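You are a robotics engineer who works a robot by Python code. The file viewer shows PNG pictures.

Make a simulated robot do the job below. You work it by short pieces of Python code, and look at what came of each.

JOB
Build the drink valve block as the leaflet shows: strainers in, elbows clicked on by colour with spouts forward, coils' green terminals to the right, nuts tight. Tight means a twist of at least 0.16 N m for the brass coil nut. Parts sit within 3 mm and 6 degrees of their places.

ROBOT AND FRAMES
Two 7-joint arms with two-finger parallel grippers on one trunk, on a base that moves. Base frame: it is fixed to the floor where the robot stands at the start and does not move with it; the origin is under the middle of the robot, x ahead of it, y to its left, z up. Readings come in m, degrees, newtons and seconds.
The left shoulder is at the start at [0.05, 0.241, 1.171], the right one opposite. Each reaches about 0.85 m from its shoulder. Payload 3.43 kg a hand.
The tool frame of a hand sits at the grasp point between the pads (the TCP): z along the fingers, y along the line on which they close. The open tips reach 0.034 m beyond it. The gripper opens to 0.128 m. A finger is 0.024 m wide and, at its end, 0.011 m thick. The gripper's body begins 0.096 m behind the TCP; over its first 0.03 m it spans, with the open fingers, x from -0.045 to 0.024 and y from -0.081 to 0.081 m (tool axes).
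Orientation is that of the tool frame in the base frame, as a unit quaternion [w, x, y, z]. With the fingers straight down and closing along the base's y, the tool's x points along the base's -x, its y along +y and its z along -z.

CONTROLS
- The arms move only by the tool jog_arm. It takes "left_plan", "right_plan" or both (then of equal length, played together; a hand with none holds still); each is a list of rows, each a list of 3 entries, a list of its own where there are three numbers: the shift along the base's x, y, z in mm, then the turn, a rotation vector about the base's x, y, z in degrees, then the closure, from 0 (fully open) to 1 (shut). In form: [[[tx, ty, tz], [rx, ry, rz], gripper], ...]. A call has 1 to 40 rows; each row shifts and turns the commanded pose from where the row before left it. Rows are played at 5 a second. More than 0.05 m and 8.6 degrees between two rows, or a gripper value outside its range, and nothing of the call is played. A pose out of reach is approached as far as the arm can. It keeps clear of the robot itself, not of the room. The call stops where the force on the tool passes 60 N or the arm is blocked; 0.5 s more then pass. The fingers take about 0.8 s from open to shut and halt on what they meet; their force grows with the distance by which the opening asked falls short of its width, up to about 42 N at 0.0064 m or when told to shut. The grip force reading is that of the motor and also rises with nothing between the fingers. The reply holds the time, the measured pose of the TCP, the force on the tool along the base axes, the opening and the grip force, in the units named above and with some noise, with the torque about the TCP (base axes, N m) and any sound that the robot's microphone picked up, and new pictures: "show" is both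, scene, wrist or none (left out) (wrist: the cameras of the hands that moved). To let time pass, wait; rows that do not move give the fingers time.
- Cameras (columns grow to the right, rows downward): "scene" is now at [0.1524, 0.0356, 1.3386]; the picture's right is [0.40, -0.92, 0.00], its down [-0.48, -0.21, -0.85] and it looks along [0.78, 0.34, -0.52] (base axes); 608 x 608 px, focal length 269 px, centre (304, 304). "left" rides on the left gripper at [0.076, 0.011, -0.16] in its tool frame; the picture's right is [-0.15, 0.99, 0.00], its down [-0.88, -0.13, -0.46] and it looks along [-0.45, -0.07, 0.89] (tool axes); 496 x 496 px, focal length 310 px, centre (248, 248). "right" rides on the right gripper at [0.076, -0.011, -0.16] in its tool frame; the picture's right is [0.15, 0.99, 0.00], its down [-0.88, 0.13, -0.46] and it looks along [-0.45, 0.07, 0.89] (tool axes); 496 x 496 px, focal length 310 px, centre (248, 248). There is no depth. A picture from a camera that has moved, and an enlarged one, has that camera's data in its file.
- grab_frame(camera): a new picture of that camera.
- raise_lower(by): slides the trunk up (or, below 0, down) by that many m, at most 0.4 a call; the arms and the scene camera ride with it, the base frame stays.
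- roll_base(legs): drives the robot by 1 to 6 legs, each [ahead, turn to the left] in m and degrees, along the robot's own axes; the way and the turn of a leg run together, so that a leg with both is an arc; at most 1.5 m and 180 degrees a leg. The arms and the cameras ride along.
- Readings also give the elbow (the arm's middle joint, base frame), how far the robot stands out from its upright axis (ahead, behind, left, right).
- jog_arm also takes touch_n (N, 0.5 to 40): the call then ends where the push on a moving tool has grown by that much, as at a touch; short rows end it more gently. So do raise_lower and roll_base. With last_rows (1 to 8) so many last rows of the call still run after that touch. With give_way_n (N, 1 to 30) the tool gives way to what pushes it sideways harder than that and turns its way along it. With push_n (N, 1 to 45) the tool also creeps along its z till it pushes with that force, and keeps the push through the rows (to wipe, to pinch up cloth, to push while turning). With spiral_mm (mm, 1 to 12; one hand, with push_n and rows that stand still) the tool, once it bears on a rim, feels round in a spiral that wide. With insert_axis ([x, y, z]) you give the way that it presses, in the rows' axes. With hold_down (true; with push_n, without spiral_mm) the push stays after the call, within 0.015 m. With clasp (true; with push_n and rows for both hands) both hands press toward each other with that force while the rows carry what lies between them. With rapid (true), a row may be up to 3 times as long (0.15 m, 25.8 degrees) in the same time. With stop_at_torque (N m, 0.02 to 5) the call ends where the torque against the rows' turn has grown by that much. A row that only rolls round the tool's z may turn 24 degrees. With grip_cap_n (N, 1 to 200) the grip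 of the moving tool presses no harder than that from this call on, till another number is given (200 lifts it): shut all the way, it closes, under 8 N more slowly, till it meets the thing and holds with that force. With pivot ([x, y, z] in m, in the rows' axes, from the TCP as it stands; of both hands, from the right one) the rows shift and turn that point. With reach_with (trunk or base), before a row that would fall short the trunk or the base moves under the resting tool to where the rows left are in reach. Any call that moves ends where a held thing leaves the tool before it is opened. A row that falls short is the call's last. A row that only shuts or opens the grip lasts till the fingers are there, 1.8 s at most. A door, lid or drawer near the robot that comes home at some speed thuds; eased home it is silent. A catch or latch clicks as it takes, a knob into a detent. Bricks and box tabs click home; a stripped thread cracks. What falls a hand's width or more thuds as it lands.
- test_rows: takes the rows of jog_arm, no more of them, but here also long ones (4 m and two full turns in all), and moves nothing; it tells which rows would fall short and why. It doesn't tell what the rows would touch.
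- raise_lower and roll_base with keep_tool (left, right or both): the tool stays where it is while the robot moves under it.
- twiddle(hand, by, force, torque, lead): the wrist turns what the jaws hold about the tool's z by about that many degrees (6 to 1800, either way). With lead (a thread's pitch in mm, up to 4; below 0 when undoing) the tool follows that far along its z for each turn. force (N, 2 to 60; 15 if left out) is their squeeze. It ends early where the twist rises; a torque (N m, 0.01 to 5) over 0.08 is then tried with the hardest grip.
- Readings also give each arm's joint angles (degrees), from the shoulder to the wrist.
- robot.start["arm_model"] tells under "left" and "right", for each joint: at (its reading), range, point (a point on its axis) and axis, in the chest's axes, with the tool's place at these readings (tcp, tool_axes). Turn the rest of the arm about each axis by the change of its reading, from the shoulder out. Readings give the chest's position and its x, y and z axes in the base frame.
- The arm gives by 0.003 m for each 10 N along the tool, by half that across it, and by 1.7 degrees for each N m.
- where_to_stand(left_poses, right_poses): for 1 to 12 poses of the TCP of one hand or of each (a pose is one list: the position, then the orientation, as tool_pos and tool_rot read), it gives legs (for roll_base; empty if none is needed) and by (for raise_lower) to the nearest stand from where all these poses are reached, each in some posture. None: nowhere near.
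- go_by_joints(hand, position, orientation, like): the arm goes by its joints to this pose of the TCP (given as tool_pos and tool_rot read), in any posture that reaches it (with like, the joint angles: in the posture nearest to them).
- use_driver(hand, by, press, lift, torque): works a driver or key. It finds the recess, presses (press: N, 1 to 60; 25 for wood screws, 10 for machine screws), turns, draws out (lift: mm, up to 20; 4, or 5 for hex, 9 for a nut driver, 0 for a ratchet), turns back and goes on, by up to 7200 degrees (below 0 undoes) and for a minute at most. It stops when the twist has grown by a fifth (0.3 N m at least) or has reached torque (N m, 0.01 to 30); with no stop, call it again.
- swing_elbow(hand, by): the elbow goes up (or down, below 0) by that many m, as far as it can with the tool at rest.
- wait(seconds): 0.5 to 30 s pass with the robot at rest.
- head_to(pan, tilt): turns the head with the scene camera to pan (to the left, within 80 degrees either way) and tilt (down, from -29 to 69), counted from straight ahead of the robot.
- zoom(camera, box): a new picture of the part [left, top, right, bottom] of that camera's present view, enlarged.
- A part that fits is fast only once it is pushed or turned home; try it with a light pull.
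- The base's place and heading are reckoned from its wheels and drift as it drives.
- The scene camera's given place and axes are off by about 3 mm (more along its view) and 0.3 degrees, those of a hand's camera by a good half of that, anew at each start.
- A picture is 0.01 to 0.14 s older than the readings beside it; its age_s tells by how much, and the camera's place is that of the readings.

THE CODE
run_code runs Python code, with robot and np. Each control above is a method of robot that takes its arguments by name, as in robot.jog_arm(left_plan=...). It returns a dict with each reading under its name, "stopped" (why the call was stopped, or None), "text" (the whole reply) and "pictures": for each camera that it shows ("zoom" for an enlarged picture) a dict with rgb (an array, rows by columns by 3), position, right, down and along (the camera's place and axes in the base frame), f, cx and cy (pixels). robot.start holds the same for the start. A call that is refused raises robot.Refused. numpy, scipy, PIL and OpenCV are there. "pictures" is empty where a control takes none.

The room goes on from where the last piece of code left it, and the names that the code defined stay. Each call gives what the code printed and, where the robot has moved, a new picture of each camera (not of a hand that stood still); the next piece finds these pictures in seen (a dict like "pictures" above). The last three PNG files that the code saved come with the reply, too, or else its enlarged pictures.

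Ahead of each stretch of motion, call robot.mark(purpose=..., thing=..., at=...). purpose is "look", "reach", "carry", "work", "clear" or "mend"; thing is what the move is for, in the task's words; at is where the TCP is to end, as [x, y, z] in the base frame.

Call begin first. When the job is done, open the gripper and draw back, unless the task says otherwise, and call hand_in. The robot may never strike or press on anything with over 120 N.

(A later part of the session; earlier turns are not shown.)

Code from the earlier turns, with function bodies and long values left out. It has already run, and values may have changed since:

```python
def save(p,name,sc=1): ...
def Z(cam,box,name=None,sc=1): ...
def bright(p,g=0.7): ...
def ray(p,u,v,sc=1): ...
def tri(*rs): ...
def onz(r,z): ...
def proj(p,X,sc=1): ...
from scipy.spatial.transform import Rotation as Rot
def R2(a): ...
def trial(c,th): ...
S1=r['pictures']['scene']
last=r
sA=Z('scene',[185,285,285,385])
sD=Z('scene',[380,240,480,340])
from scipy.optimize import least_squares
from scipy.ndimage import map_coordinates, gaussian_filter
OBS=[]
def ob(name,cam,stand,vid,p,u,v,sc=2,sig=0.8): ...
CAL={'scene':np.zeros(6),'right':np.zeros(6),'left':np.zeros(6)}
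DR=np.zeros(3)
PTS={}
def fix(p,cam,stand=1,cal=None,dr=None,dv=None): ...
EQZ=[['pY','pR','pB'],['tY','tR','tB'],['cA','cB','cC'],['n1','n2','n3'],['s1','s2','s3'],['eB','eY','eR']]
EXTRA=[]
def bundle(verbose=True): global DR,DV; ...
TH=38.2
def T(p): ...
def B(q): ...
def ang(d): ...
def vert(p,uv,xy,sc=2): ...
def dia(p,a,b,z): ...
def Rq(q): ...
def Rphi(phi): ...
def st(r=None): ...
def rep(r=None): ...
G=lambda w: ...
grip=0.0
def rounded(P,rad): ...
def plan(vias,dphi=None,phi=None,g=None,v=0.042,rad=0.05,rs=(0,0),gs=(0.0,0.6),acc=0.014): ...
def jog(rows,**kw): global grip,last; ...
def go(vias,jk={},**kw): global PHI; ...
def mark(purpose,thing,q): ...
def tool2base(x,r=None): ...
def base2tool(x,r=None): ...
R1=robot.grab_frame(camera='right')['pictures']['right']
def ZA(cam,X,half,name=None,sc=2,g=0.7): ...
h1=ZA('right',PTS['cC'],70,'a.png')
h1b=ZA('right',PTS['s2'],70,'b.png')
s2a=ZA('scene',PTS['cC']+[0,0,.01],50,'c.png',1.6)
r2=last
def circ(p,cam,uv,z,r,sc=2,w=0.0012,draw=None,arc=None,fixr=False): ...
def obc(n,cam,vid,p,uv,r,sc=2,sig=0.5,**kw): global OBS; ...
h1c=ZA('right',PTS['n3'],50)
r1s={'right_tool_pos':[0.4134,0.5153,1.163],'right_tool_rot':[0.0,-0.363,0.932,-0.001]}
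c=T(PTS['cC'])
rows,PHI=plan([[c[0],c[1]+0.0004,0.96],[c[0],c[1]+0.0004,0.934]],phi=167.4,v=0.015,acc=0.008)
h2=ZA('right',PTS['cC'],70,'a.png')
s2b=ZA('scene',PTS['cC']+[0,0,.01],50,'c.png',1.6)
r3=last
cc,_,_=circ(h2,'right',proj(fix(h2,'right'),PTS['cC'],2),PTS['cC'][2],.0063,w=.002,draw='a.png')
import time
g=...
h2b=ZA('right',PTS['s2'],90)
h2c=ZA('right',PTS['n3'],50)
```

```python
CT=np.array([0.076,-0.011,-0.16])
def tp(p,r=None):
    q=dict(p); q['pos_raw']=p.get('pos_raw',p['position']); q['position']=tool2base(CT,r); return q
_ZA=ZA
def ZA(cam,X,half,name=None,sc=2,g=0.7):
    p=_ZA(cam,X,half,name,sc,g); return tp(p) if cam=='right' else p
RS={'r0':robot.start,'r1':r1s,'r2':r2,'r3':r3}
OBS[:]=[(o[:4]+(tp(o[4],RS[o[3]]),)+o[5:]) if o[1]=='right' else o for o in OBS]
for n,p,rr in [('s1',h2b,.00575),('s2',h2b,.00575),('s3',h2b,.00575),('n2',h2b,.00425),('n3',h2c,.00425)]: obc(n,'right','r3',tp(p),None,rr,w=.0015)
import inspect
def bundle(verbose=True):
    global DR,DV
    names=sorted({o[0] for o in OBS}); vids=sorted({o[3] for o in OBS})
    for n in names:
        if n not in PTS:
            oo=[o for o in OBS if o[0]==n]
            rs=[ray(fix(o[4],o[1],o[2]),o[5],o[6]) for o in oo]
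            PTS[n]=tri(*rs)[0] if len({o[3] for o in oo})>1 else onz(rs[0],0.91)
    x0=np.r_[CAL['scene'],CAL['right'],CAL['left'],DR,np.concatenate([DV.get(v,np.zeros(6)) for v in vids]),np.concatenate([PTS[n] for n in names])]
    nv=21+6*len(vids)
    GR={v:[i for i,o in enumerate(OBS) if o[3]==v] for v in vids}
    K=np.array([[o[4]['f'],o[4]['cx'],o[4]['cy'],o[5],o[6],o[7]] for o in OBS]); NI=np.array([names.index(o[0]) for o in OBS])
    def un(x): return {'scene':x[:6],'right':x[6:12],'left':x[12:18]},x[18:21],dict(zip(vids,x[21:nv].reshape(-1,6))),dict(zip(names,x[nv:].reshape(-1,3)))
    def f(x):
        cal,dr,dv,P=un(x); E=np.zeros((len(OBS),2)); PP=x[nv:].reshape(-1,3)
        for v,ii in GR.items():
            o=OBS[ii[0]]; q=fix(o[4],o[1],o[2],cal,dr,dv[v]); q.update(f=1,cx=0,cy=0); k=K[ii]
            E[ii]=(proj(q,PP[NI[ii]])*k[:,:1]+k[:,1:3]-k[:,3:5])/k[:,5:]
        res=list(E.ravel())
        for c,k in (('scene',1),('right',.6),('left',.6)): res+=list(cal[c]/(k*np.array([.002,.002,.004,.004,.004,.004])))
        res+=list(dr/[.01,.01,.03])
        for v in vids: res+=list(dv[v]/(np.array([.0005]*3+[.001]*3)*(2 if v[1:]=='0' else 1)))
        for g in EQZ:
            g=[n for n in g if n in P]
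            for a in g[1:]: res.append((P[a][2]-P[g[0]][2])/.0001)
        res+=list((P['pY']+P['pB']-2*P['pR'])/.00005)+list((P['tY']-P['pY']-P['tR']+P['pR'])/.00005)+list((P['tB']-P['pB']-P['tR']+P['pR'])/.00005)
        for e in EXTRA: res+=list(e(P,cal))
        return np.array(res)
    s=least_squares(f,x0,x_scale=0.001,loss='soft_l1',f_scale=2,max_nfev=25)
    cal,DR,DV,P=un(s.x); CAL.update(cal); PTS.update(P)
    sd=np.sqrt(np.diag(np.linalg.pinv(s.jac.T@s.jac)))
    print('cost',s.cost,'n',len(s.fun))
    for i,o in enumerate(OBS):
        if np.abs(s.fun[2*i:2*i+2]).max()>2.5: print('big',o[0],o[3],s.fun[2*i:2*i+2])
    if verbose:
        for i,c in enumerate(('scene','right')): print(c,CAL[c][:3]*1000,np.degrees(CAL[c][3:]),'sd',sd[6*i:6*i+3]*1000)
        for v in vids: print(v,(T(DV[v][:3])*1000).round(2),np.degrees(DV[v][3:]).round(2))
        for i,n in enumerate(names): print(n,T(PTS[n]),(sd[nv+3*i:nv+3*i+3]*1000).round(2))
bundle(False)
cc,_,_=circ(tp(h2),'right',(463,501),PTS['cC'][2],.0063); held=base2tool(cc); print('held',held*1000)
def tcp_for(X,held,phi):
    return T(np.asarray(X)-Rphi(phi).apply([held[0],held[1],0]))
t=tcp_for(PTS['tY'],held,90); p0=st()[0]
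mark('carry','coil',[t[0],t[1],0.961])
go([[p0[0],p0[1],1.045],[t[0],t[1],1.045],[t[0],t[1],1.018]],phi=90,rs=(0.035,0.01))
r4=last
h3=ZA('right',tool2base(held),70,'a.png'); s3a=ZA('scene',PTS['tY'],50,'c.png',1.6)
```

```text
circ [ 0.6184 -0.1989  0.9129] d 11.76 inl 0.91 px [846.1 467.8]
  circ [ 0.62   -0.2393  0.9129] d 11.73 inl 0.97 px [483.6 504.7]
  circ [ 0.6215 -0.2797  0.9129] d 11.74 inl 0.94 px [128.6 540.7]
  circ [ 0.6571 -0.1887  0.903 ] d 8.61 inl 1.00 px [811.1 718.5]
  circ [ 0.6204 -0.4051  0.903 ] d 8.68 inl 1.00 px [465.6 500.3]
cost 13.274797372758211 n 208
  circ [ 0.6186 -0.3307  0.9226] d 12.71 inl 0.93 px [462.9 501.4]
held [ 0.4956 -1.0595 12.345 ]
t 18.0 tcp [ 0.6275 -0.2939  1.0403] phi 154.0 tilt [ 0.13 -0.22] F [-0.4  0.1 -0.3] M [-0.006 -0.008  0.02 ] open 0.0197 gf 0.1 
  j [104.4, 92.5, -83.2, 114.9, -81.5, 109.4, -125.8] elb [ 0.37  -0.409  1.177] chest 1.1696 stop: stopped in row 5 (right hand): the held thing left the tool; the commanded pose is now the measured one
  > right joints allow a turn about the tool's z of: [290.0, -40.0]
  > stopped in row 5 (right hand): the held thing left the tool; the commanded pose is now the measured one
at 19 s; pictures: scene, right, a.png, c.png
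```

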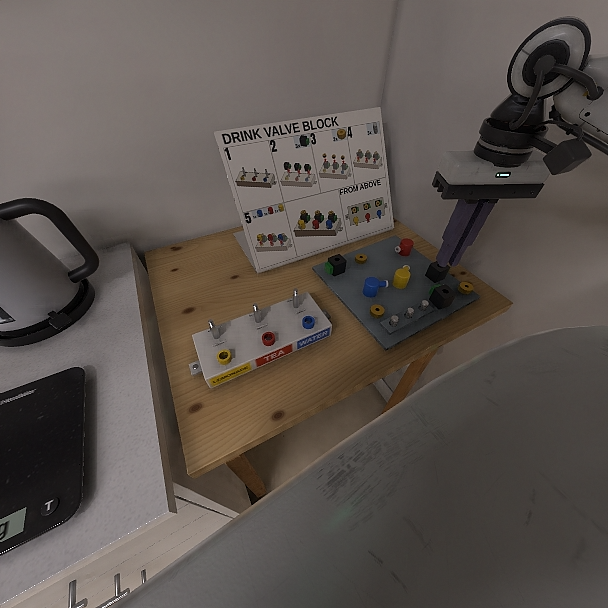

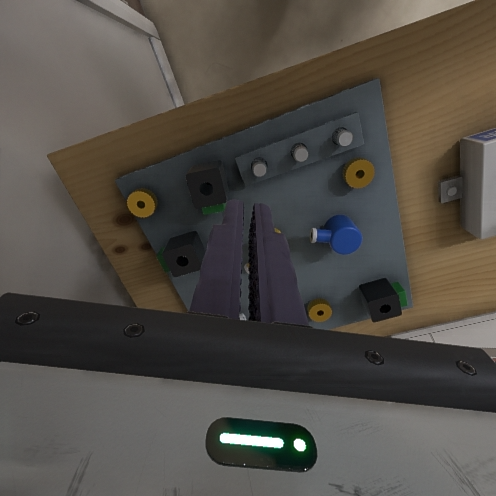

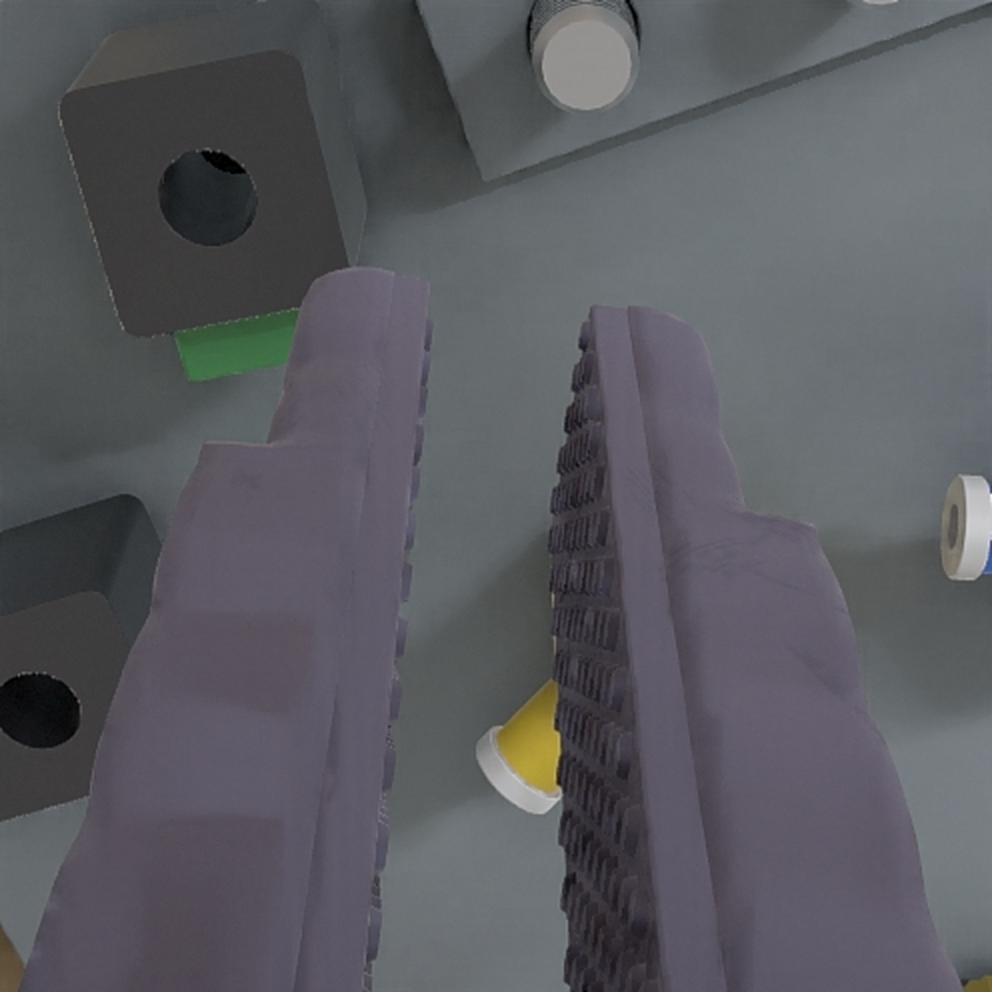

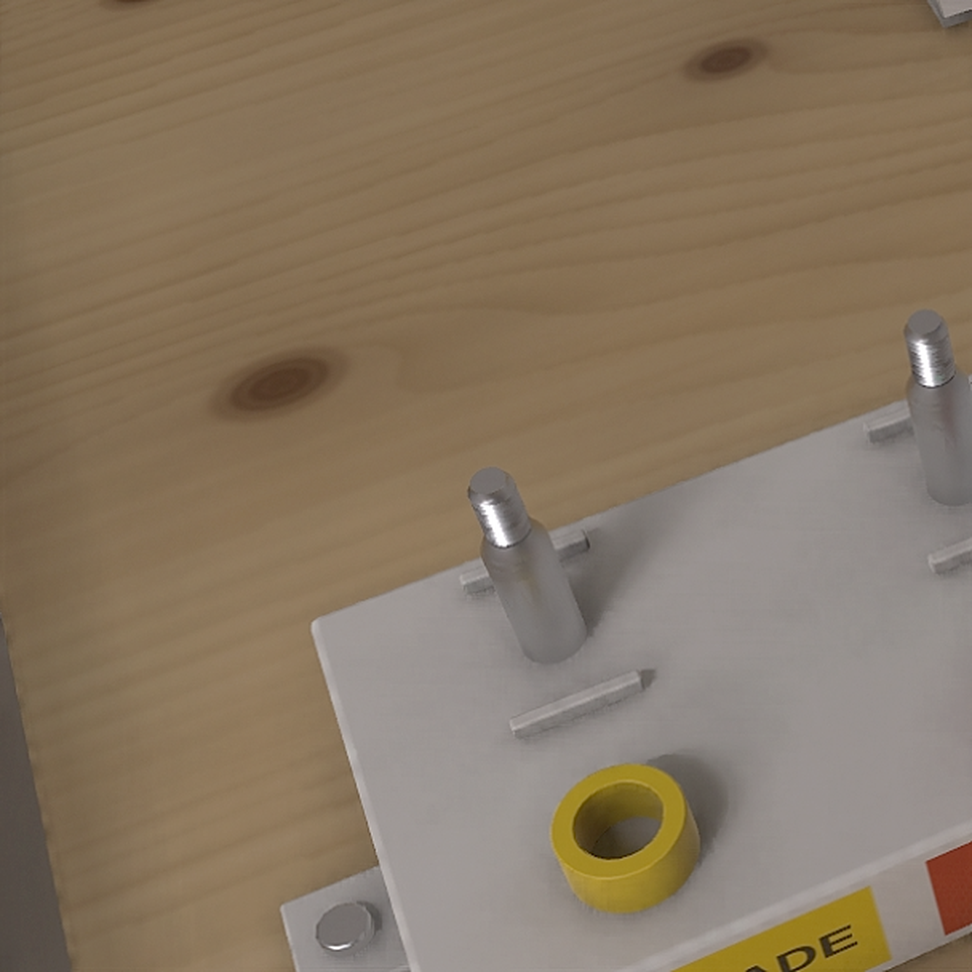

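```python
print(last['text']); print('grip',grip)
_l=last; last=r3
rows,_=plan([[p0[0],p0[1],1.045],[t[0],t[1],1.045],[t[0],t[1],1.018]],phi=90,rs=(0.035,0.01)); last=_l
for x in rows[:7]: print(np.round(x[0],1),np.round(x[1],1),x[2])
print(base2tool(h3['pos_raw']))
for n in ('cC','cB','s3'): print(n,T(PTS[n]))
circ(h3,'right',(207,197),PTS['cC'][2],.0063); circ(h3,'right',(586,64),PTS['s3'][2],.0058)
s3b=ZA('scene',PTS['cC']+[0,0,.01],50,'c.png',1.6)
circ(s3b,'scene',proj(fix(s3b,'scene'),PTS['cC'],2),PTS['cC'][2],.0063,w=.002)
hh=ZA('right',tool2base([0,0,0]),100,'a.png')
```

```text
clock: 18.0
left_tool_pos: [0.1033, 0.8356, 1.165]
left_tool_rot: [0.0, -0.363, 0.932, -0.001]
left_wrist_force: [0.5, -0.4, 0.0]
left_torque: [0.0, 0.01, 0.04]
left_opening: 0.128
left_grip_force: 0.2
left_joint angles: [-1.0, 123.3, 17.0, 98.6, 125.6, -98.3, 16.6]
left_elbow: [-0.1563, 0.6895, 1.3447]
right_tool_pos: [0.6749, 0.1571, 1.0403]
right_tool_rot: [0.002, -0.106, 0.994, -0.001]
right_wrist_force: [-0.4, -0.2, -0.3]
right_torque: [0.0, -0.01, 0.02]
right_opening: 0.0197
right_grip_force: 0.1
right_joint angles: [104.4, 92.5, -83.2, 114.9, -81.5, 109.4, -125.8]
right_elbow: [0.5439, -0.0925, 1.1772]
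right joints allow a turn about the tool's z of: [290.0, -40.0]
trunk travel left (down, up): [-0.342, 0.059]
robot x, y, heading: [0.128, 0.2764, 42.5]
stands out: [0.405, 0.28, 0.567, 0.609]
chest position: [0.1289, 0.2755, 1.1696]
chest axes: [[0.7356, 0.6774, -0.0003], [-0.6774, 0.7356, -0.0004], [-0.0001, 0.0005, 1.0]]
head pan, tilt: [-31.9, 48.1]
stopped in row 5 (right hand): the held thing left the tool; the commanded pose is now the measured one
grip 1.0
[0. 0. 8.] [0. 0. 0.] 1.0
[ 0.   0.  20.7] [0. 0. 0.] 1.0
[-0.   0.1 33.4] [-0. -0. -4.] 1.0
[-5.5 12.3 36.5] [-0. -0. -6.] 1.0
[-15.1  34.1  11.6] [-0.  0. -6.] 1.0
[-16.2  36.6   0. ] [-0.  0. -6.] 1.0
[-16.2  36.6   0. ] [-0.  0. -6.] 1.0
[ 0.0758 -0.0111 -0.1596]
cC [ 0.6188 -0.3296  0.9226]
cB [ 0.6847 -0.3831  0.9226]
s3 [ 0.6207 -0.2799  0.9145]
  circ [ 0.6197 -0.3319  0.9226] d 12.63 inl 0.91 px [208.2 199. ]
  circ [ 0.6198 -0.2804  0.9145] d 11.56 inl 1.00 px [586.6  65.4]
  circ [ 0.6206 -0.3315  0.9226] d 12.67 inl 0.96 px [590.5 636. ]
at 19 s; pictures: c.png, a.png
```

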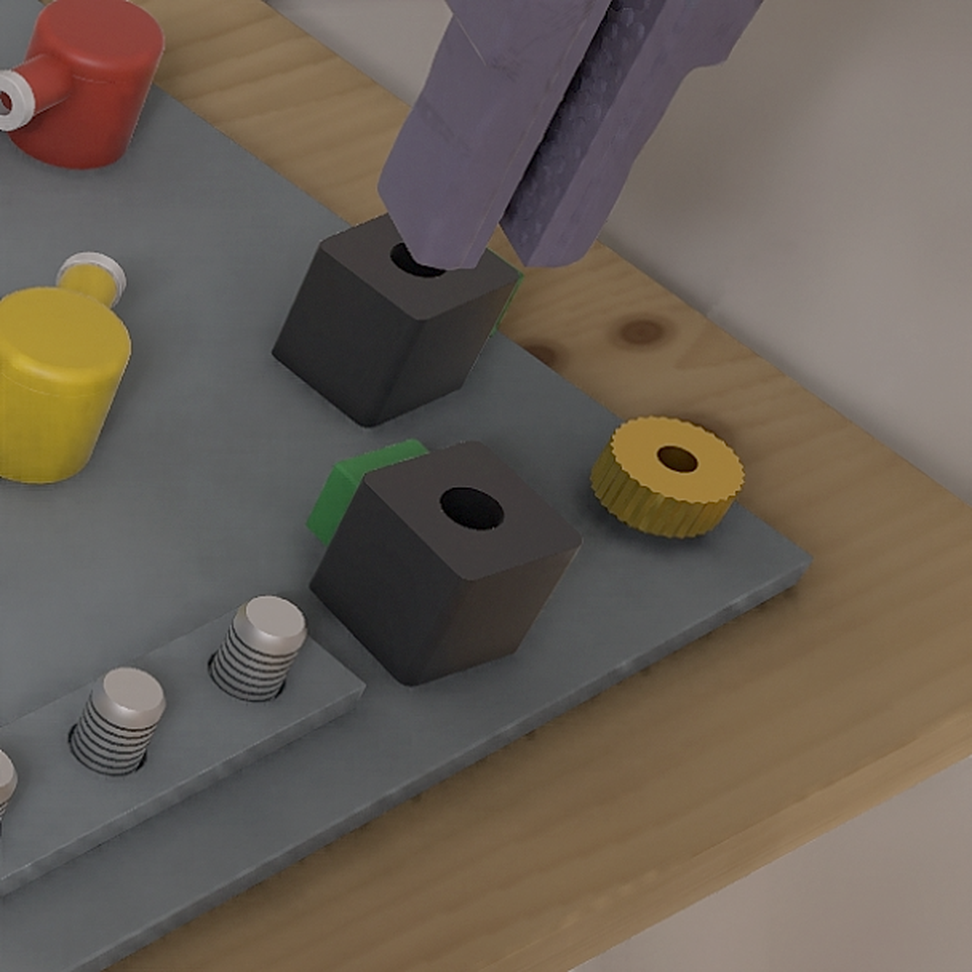

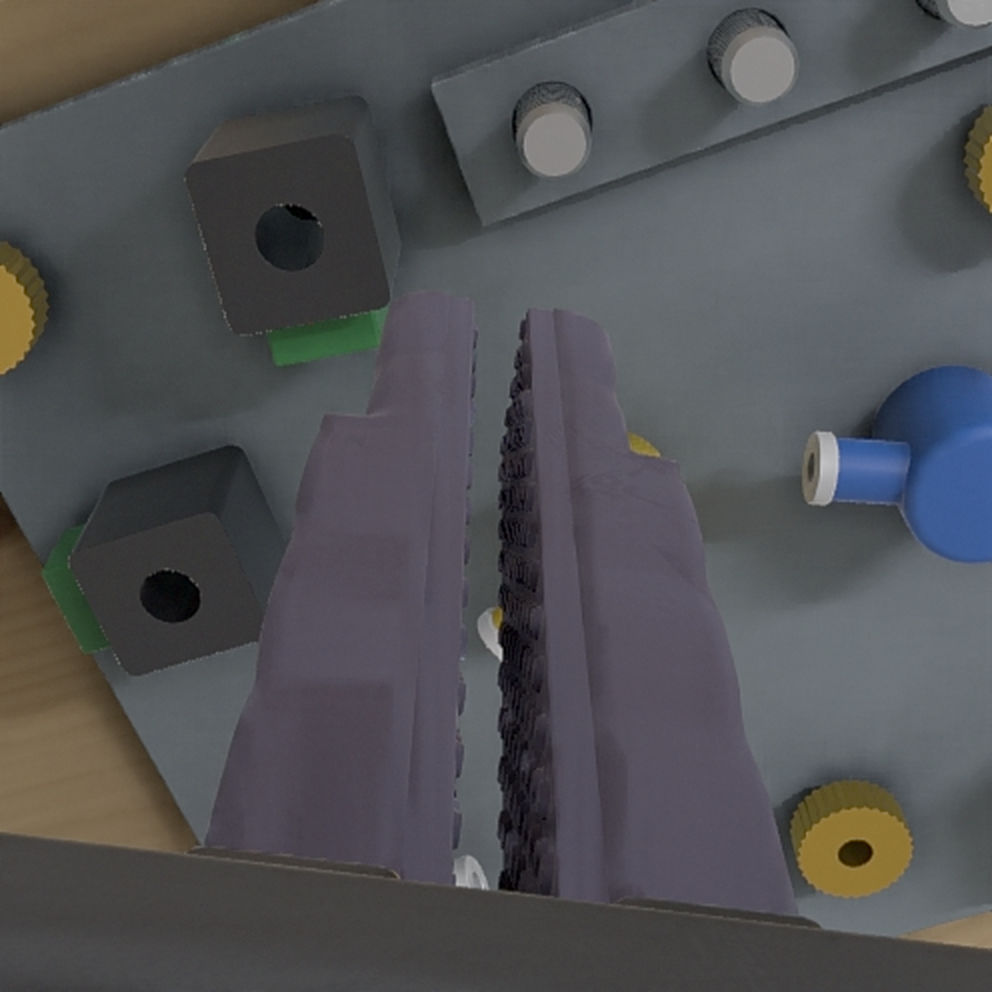

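```python
def coil_yaw(p,cam,c,phi0,draw=None,sc=2,sides=(0,1,2,3),w=0.002):
    """heading of a coil's long axis near phi0 from its top edges"""
    q=fix(p,cam); im=gaussian_filter((np.asarray(p['rgb'],float)/255)**0.6,(1,1,0)); out=[]
    for k in sides:
        a=np.radians(phi0+TH+90*k); n=np.array([np.cos(a),np.sin(a),0]); tt=np.array([-n[1],n[0],0]); h=0.0165 if k%2==0 else 0.0155
        s=np.linspace(-.011,.011,40); rr=h+np.linspace(-w,w,81)
        X=c+s[:,None,None]*tt+rr[None,:,None]*n; U=proj(q,X)-.5
        I=np.stack([map_coordinates(im[...,j],[U[...,1],U[...,0]],order=1,mode='nearest') for j in range(3)],-1)
        gr=gaussian_filter(np.linalg.norm(np.gradient(I,axis=1),axis=-1),(1,2)); e=rr[gr.argmax(1)]
        f=least_squares(lambda x:(x[0]+x[1]*s-e)*1e4,[np.median(e),0],loss='cauchy',x_scale=[1e-3,.1])
        out.append((round(phi0-np.degrees(f.x[1]),1),round(f.x[0]*1000,2),round(np.mean(np.abs(f.fun)<1.5),2)))
    print('  yaw',[tuple(map(float,o)) for o in out]); return np.median([o[0] for o in out])
cc,_,_=circ(h3,'right',(207,197),PTS['cC'][2],.0063)
y=coil_yaw(h3,'right',cc,174)
c=np.array([0.6206,-0.3315])+R2(y)@[0,-0.0008]
print(y,c)
assert 170<y<180
mark('mend','coil',[c[0],c[1],0.9335])
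grip=G(0.01)
go([[c[0],c[1],1.0],[c[0],c[1],0.9335]],phi=y,g=G(0.046),gs=(0,0.1),v=0.016,acc=0.008,rs=(0,0.04),rad=0.025)
jog([[[0,0,0],[0,0,0],1.0]],grip_cap_n=200)
h2=ZA('right',cc,70,'a.png'); s2b=ZA('scene',cc+[0,0,.01],50,'c.png',1.6)
cc,_,_=circ(h2,'right',proj(fix(h2,'right'),cc,2),PTS['cC'][2],.0063,w=.002,draw='a.png'); held=base2tool(cc); print(held*1000)
```

```text
circ [ 0.6197 -0.3319  0.9226] d 12.63 inl 0.91 px [208.2 199. ]
  yaw [(173.7, 17.06, 1.0), (173.6, 15.71, 1.0), (174.1, 16.59, 0.82), (174.0, 15.93, 1.0)]
173.85 [ 0.6207 -0.3307]
t 20.9 tcp [ 0.6186 -0.3287  0.9334] phi 173.8 tilt [-0.21  0.09] F [-0.1 -0.4 -1.3] M [0.028 0.003 0.   ] open 0.0462 gf 0.0 
  j [93.1, 99.9, -92.8, 115.0, -90.3, 90.6, -154.3] elb [ 0.329 -0.411  1.166] chest 1.1712 stop: None
  > right joints allow a turn about the tool's z of: [320.0, -10.0]
t 22.0 tcp [ 0.6205 -0.3291  0.936 ] phi 173.8 tilt [-0.21  0.09] F [ 0.3 -0.3 -0.3] M [-0.008  0.006 -0.01 ] open 0.0312 gf 41.9 
  j [93.1, 99.7, -92.7, 114.9, -90.3, 90.8, -154.2] elb [ 0.335 -0.412  1.171] chest 1.1712 stop: None
  > right_mean force: [-0.02, -0.02, 0.04]
  > right joints allow a turn about the tool's z of: [320.0, -10.0]
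  circ [ 0.6219 -0.3302  0.9226] d 12.81 inl 0.87 px [517.7 506.5]
[-1.5139 -0.9575 13.4405]
at 22 s; pictures: scene, right, c.png, a.png
```

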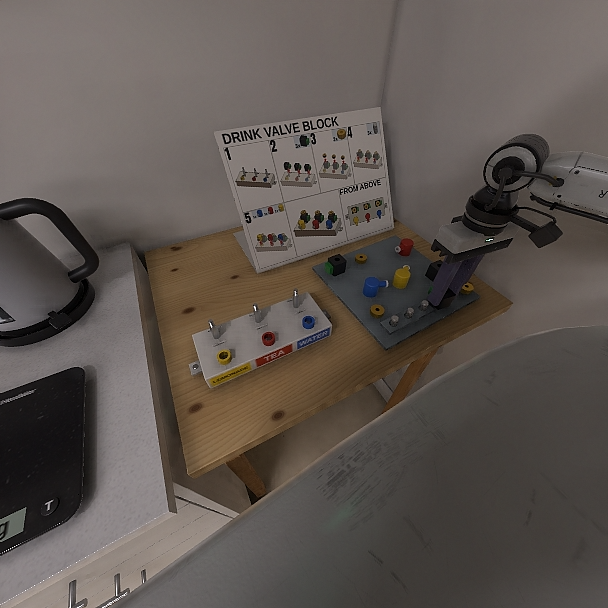

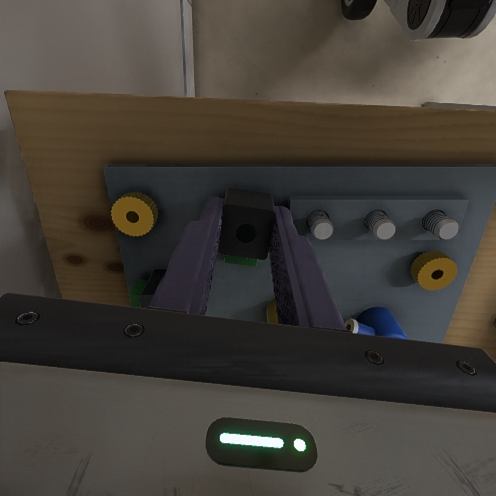

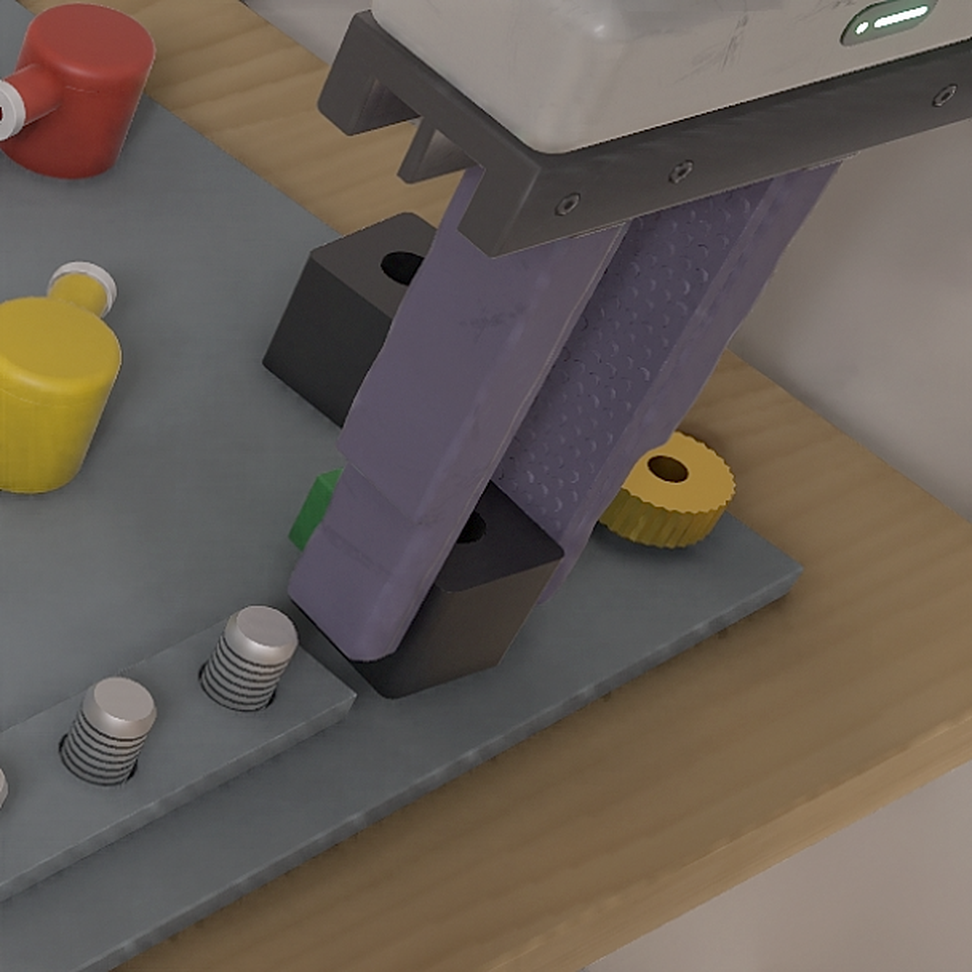

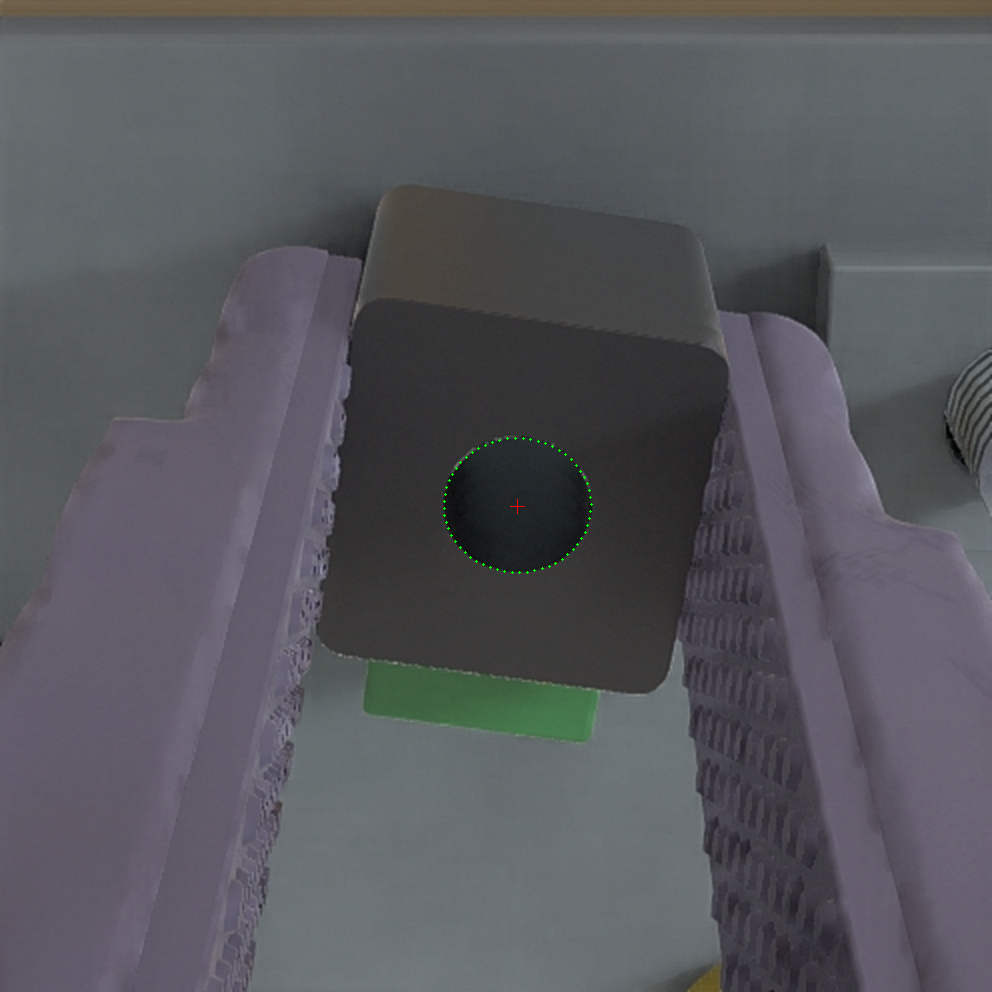

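```python
EST={'p':np.array([0.6199,-0.3295,0.9343]),'R':Rq(last['right_tool_rot']),'v':0.4,'vr':0.5}
def est_update(rows=None,reset=False):
    mp=T(last['right_tool_pos']); mR=Rq(last['right_tool_rot'])
    if reset: EST.update(p=mp,R=mR,v=1.0,vr=1.0); return
    for s,w,_ in rows or []:
        EST['p']=EST['p']+T(np.array(s)/1000); EST['R']=Rot.from_rotvec(np.radians(w))*EST['R']
    print('  innov',((mp-EST['p'])*1000).round(1),np.degrees((mR*EST['R'].inv()).as_rotvec()).round(2))
    EST['v']+=0.02; EST['vr']+=0.02; k=EST['v']/(EST['v']+1); kr=EST['vr']/(EST['vr']+1)
    EST['p']=EST['p']+k*(mp-EST['p']); EST['R']=Rot.from_rotvec(kr*(mR*EST['R'].inv()).as_rotvec())*EST['R']; EST['v']*=1-k; EST['vr']*=1-kr
def st(r=None):
    if r is None: p,R=EST['p'].copy(),EST['R']
    else: p,R=T(r['right_tool_pos']),Rq(r['right_tool_rot'])
    Rm=R.as_matrix(); return p,ang(T(Rm[:,0])),np.degrees(T(Rm[:,2])[:2])
def tool2base(x,r=None):
    return B(EST['p'])+EST['R'].apply(x) if r is None else np.array(r['right_tool_pos'])+Rq(r['right_tool_rot']).apply(x)
def base2tool(x,r=None):
    return EST['R'].inv().apply(np.asarray(x)-B(EST['p'])) if r is None else Rq(r['right_tool_rot']).inv().apply(np.asarray(x)-np.array(r['right_tool_pos']))
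_plan=plan
def plan(vias,**kw):
    global last
    l=last; q=EST['R'].as_quat(); last=dict(l); last['right_tool_rot']=[q[3],q[0],q[1],q[2]]
    try: return _plan(vias,**kw)
    finally: last=l
def jog(rows,**kw):
    global last,grip
    last=robot.jog_arm(right_plan=rows,**kw); grip=rows[-1][2]; rep(last)
    est_update(rows,reset=bool(last['stopped']) or any(k in kw for k in('push_n','give_way_n'))); return last
def still(n,g=None): return [[[0,0,0],[0,0,0],grip if g is None else g] for _ in range(n)]
def dz(*mm,g=None): return [[[0,0,float(m)],[0,0,0],grip if g is None else g] for m in mm]
mark('carry','coil',[t[0],t[1],0.961])
jog(dz(2,3,3)+still(2))
h4=ZA('right',tool2base(held),70,'a.png')
cc,_,_=circ(h4,'right',proj(fix(h4,'right'),tool2base(held),2),EST['p'][2]-0.0117,.0063,w=.002,draw='a.png'); print(base2tool(cc)*1000)
```

```text
t 23.2 tcp [ 0.6222 -0.3288  0.942 ] phi 173.8 tilt [-0.26 -0.02] F [ 0.4 -0.9 -1.1] M [0.014 0.002 0.01 ] open 0.0312 gf 42.0 
  j [93.5, 99.6, -91.5, 114.6, -89.7, 92.2, -154.2] elb [ 0.332 -0.411  1.167] chest 1.1712 stop: None
  > right_mean force: [-0.16, -0.23, -1.11]
  > right joints allow a turn about the tool's z of: [320.0, -10.0]
  innov [ 2.3  0.7 -0.3] [-0.11 -0.03  0.  ]
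  circ [ 0.6215 -0.3306  0.9305] d 12.64 inl 0.93 px [496.3 492.8]
[-1.0878 -1.1773 11.6952]
at 23 s; pictures: scene, right, a.png
```

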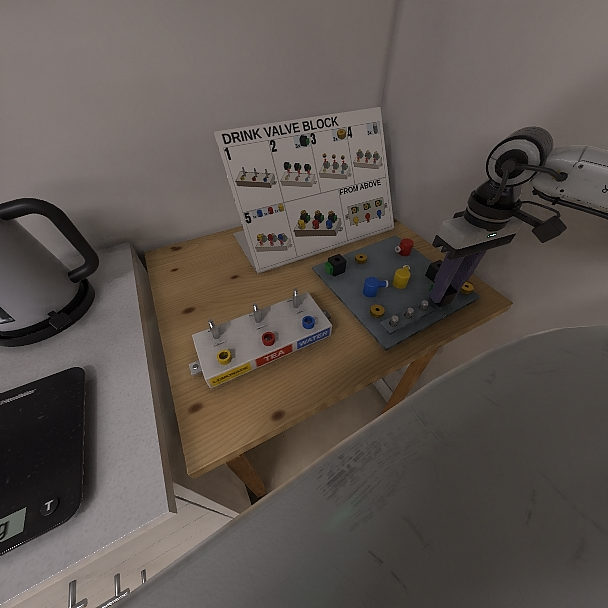

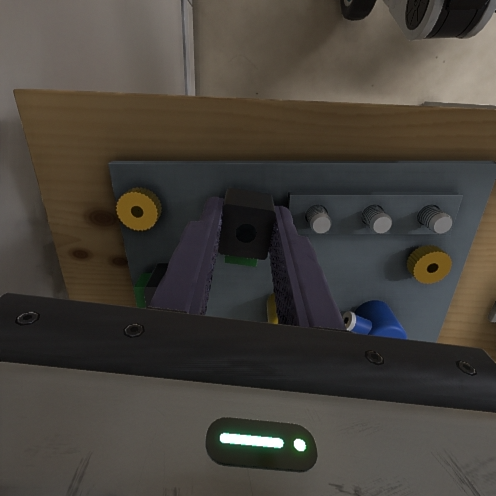

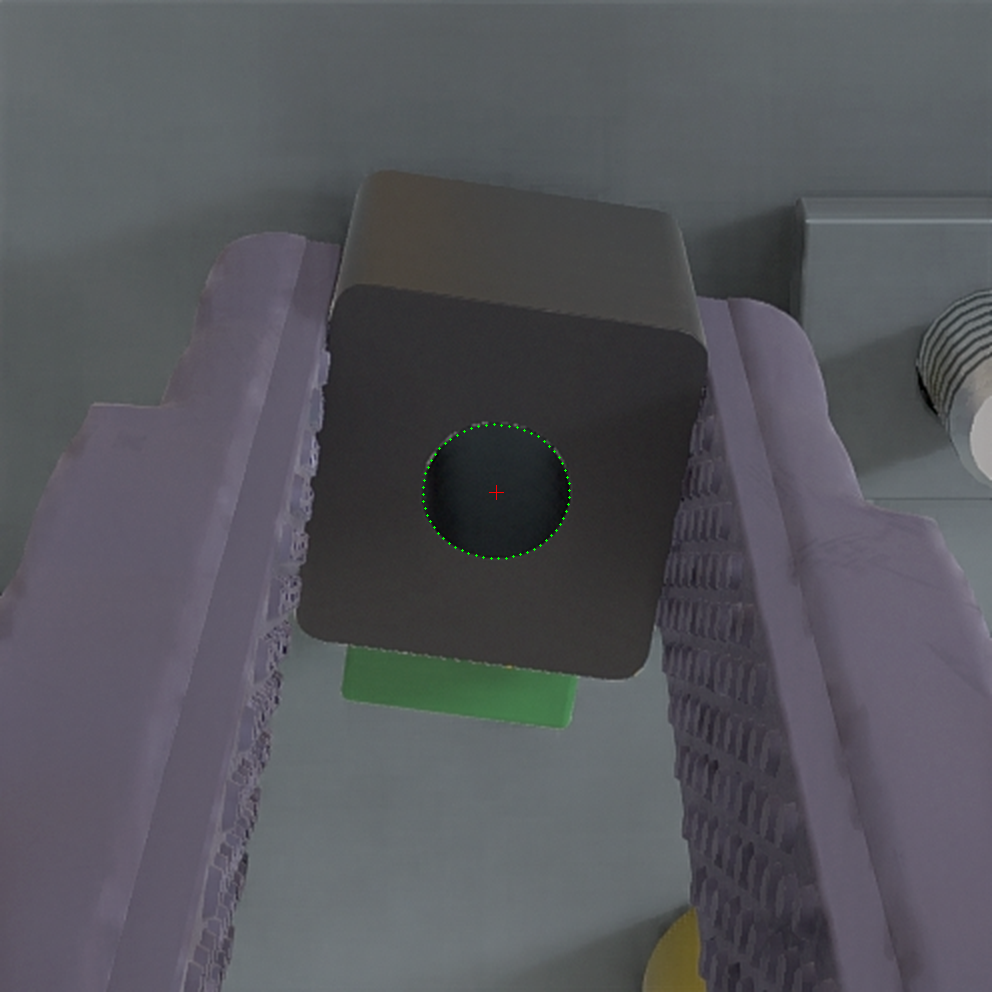

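```python
Ms=[]
for p,rr in [(robot.start['pictures']['right'],robot.start),(R1,r1s),(h1,r2),(h2b,r3),(h3,r4),(h4,last)]:
    M=np.stack([p['right'],p['down'],p['along']],1); Ms.append((Rq(rr['right_tool_rot']).inv()*Rot.from_matrix(M)).as_quat())
MT=Rot.from_quat(Ms).mean(); print(MT.as_matrix().T, np.degrees((Rot.from_quat(Ms)*MT.inv()).as_rotvec()).round(2))
def tp(p,r=None):
    q=dict(p); q['pos_raw']=p.get('pos_raw',p['position']); q['position']=tool2base(CT,r)
    if r is None:
        M=(EST['R']*MT).as_matrix(); q.update(right=M[:,0],down=M[:,1],along=M[:,2])
    return q
held=base2tool(cc)
t=tcp_for(PTS['tY'],held,90); p0=st()[0]
go([[p0[0],p0[1],1.04],[t[0],t[1],1.04],[t[0],t[1],1.02]],phi=90,rs=(0.03,0.01),v=0.034,acc=0.008)
h5=ZA('right',tool2base(held),100,'a.png'); s5=ZA('scene',PTS['tY'],50,'c.png',1.6)
```

```text
[[ 0.1464  0.9892  0.0004]
 [-0.8803  0.1304 -0.4562]
 [-0.4513  0.0664  0.8899]] [[ 0.04 -0.11 -0.04]
 [-0.14  0.07 -0.02]
 [ 0.03  0.04 -0.19]
 [ 0.07  0.07  0.05]
 [ 0.    0.06  0.07]
 [-0.01 -0.13  0.13]]
t 27.7 tcp [0.7319 0.1155 1.0188] phi 90.1 tilt [ 0.1  -0.46] F [ 0.5 -1.2 -1. ] M [-0.039 -0.033  0.01 ] open 0.0312 gf 41.7 
  j [101.7, 20.6, -89.7, 91.4, -79.2, 94.4, -14.6] elb [ 0.639 -0.169  1.228] chest 1.1694 stop: None
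  > right joints allow a turn about the tool's z of: [190.0, -150.0]
  innov [-0.7 -0.7 -1.2] [-0.3  -0.36  0.1 ]
at 28 s; pictures: scene, right, a.png, c.png
```

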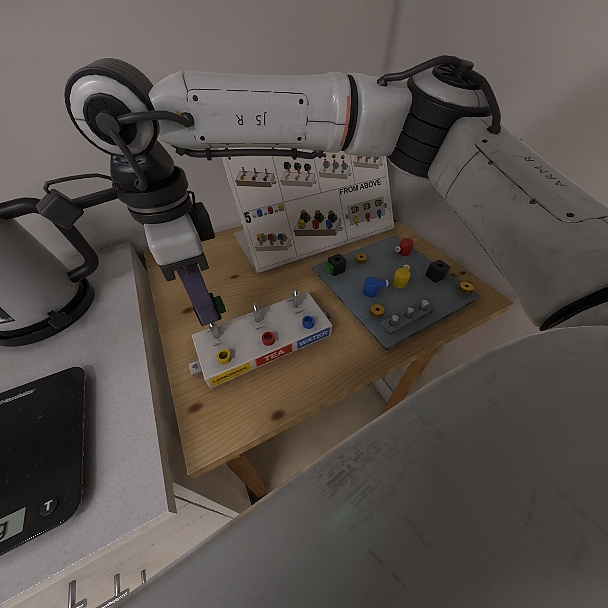

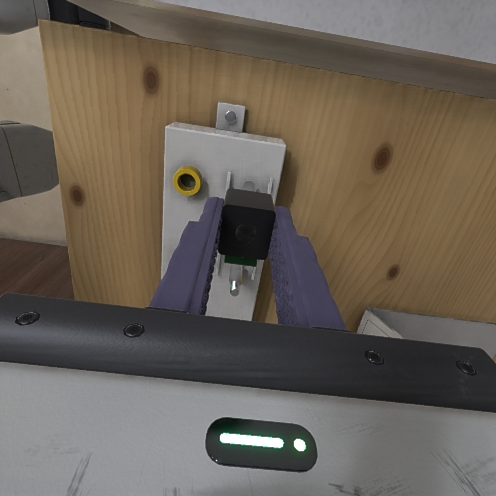

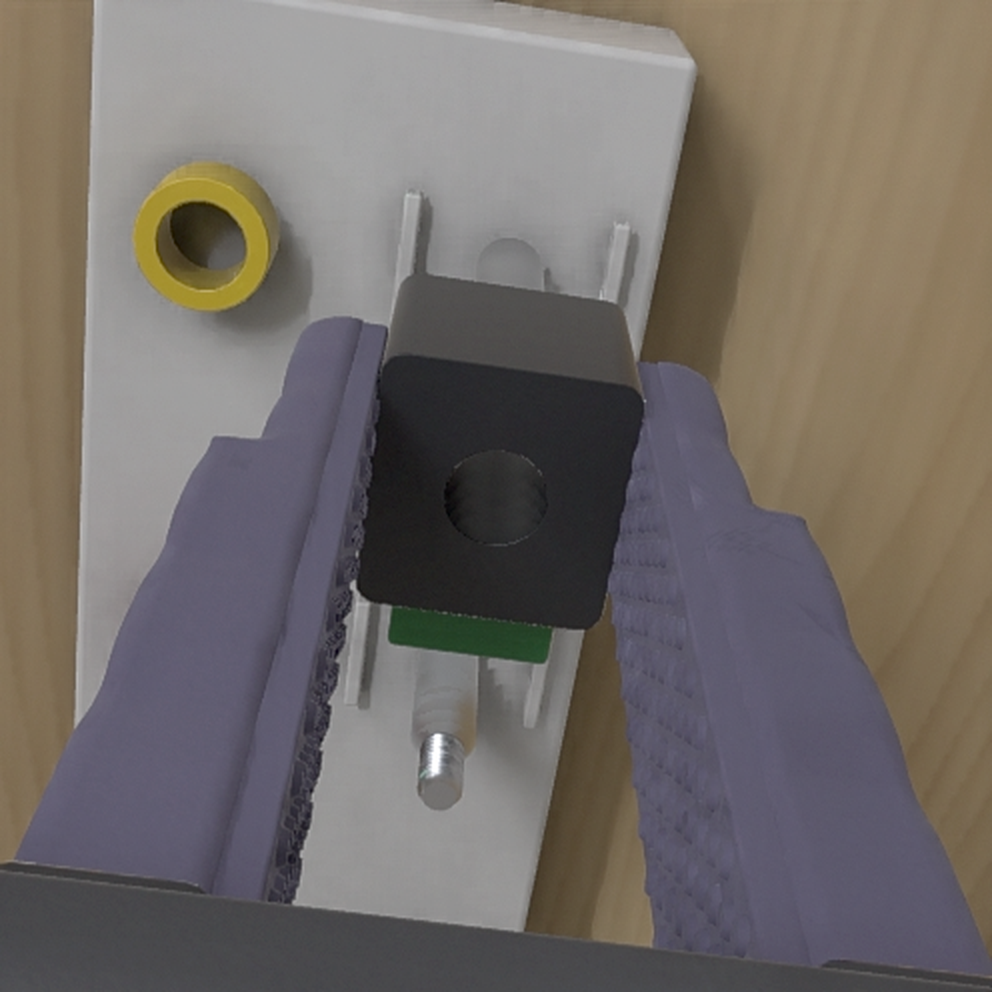

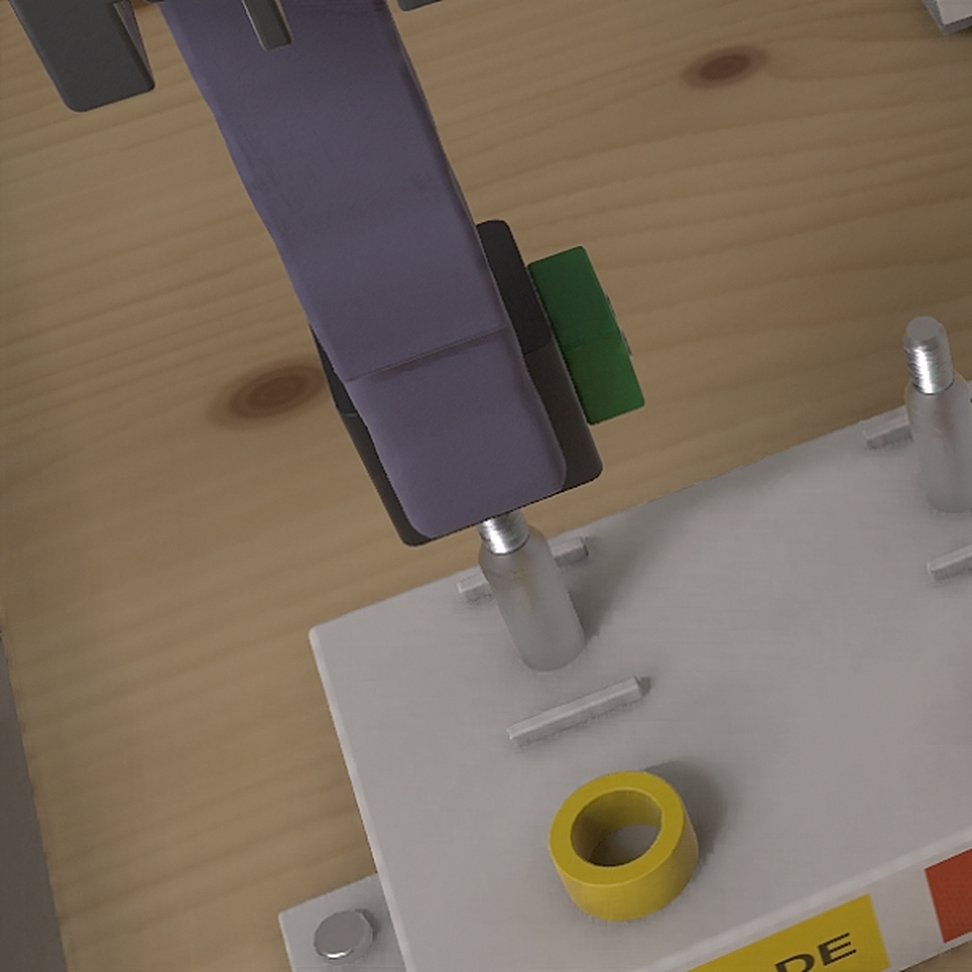

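```python
h5a=ZA('right',PTS['tR'],42,'a.png',1.4); h5b=ZA('right',PTS['scr'],42,'b.png',1.4); h5c=ZA('right',PTS['pY'],42); h5d=ZA('right',tool2base(held),50)
obc('pY','right','r5',h5c,None,.0075,w=.002)
obc('tR','right','r5',h5a,proj(fix(h5a,'right'),onz(ray(fix(h5,'right'),439,794,2),PTS['tR'][2]),1.4),.003,sc=1.4,w=.0005,draw='a.png',sig=1.5)
obc('scr','right','r5',h5b,None,.004,sc=1.4,w=.0015,draw='b.png',sig=2)
for n in('pY','tR','scr'): print(T(PTS[n]))
cc,_,_=circ(h5d,'right',proj(fix(h5d,'right'),tool2base(held),2),EST['p'][2]-0.0117,.0063); print(base2tool(cc)*1000); coil_yaw(h5d,'right',cc,90)
```

```text
circ [0.6807 0.117  0.9264] d 15.20 inl 0.91 px [514.1 491.3]
  circ [0.7329 0.0371 0.9611] d 6.98 inl 0.69 px [361.1 339.6]
  circ [0.7072 0.1681 0.8898] d 8.29 inl 0.26 px [347.7 349.5]
[0.6797 0.1151 0.9264]
[0.7314 0.0353 0.9611]
[0.7069 0.1667 0.8898]
  circ [0.7315 0.1155 1.008 ] d 12.80 inl 0.93 px [495.5 500.2]
[-0.6092 -0.8729 11.7009]
  yaw [(90.1, 16.89, 1.0), (90.0, 15.49, 0.68), (89.8, 16.8, 1.0), (89.8, 15.83, 1.0)]
at 28 s; pictures: a.png, b.png
```

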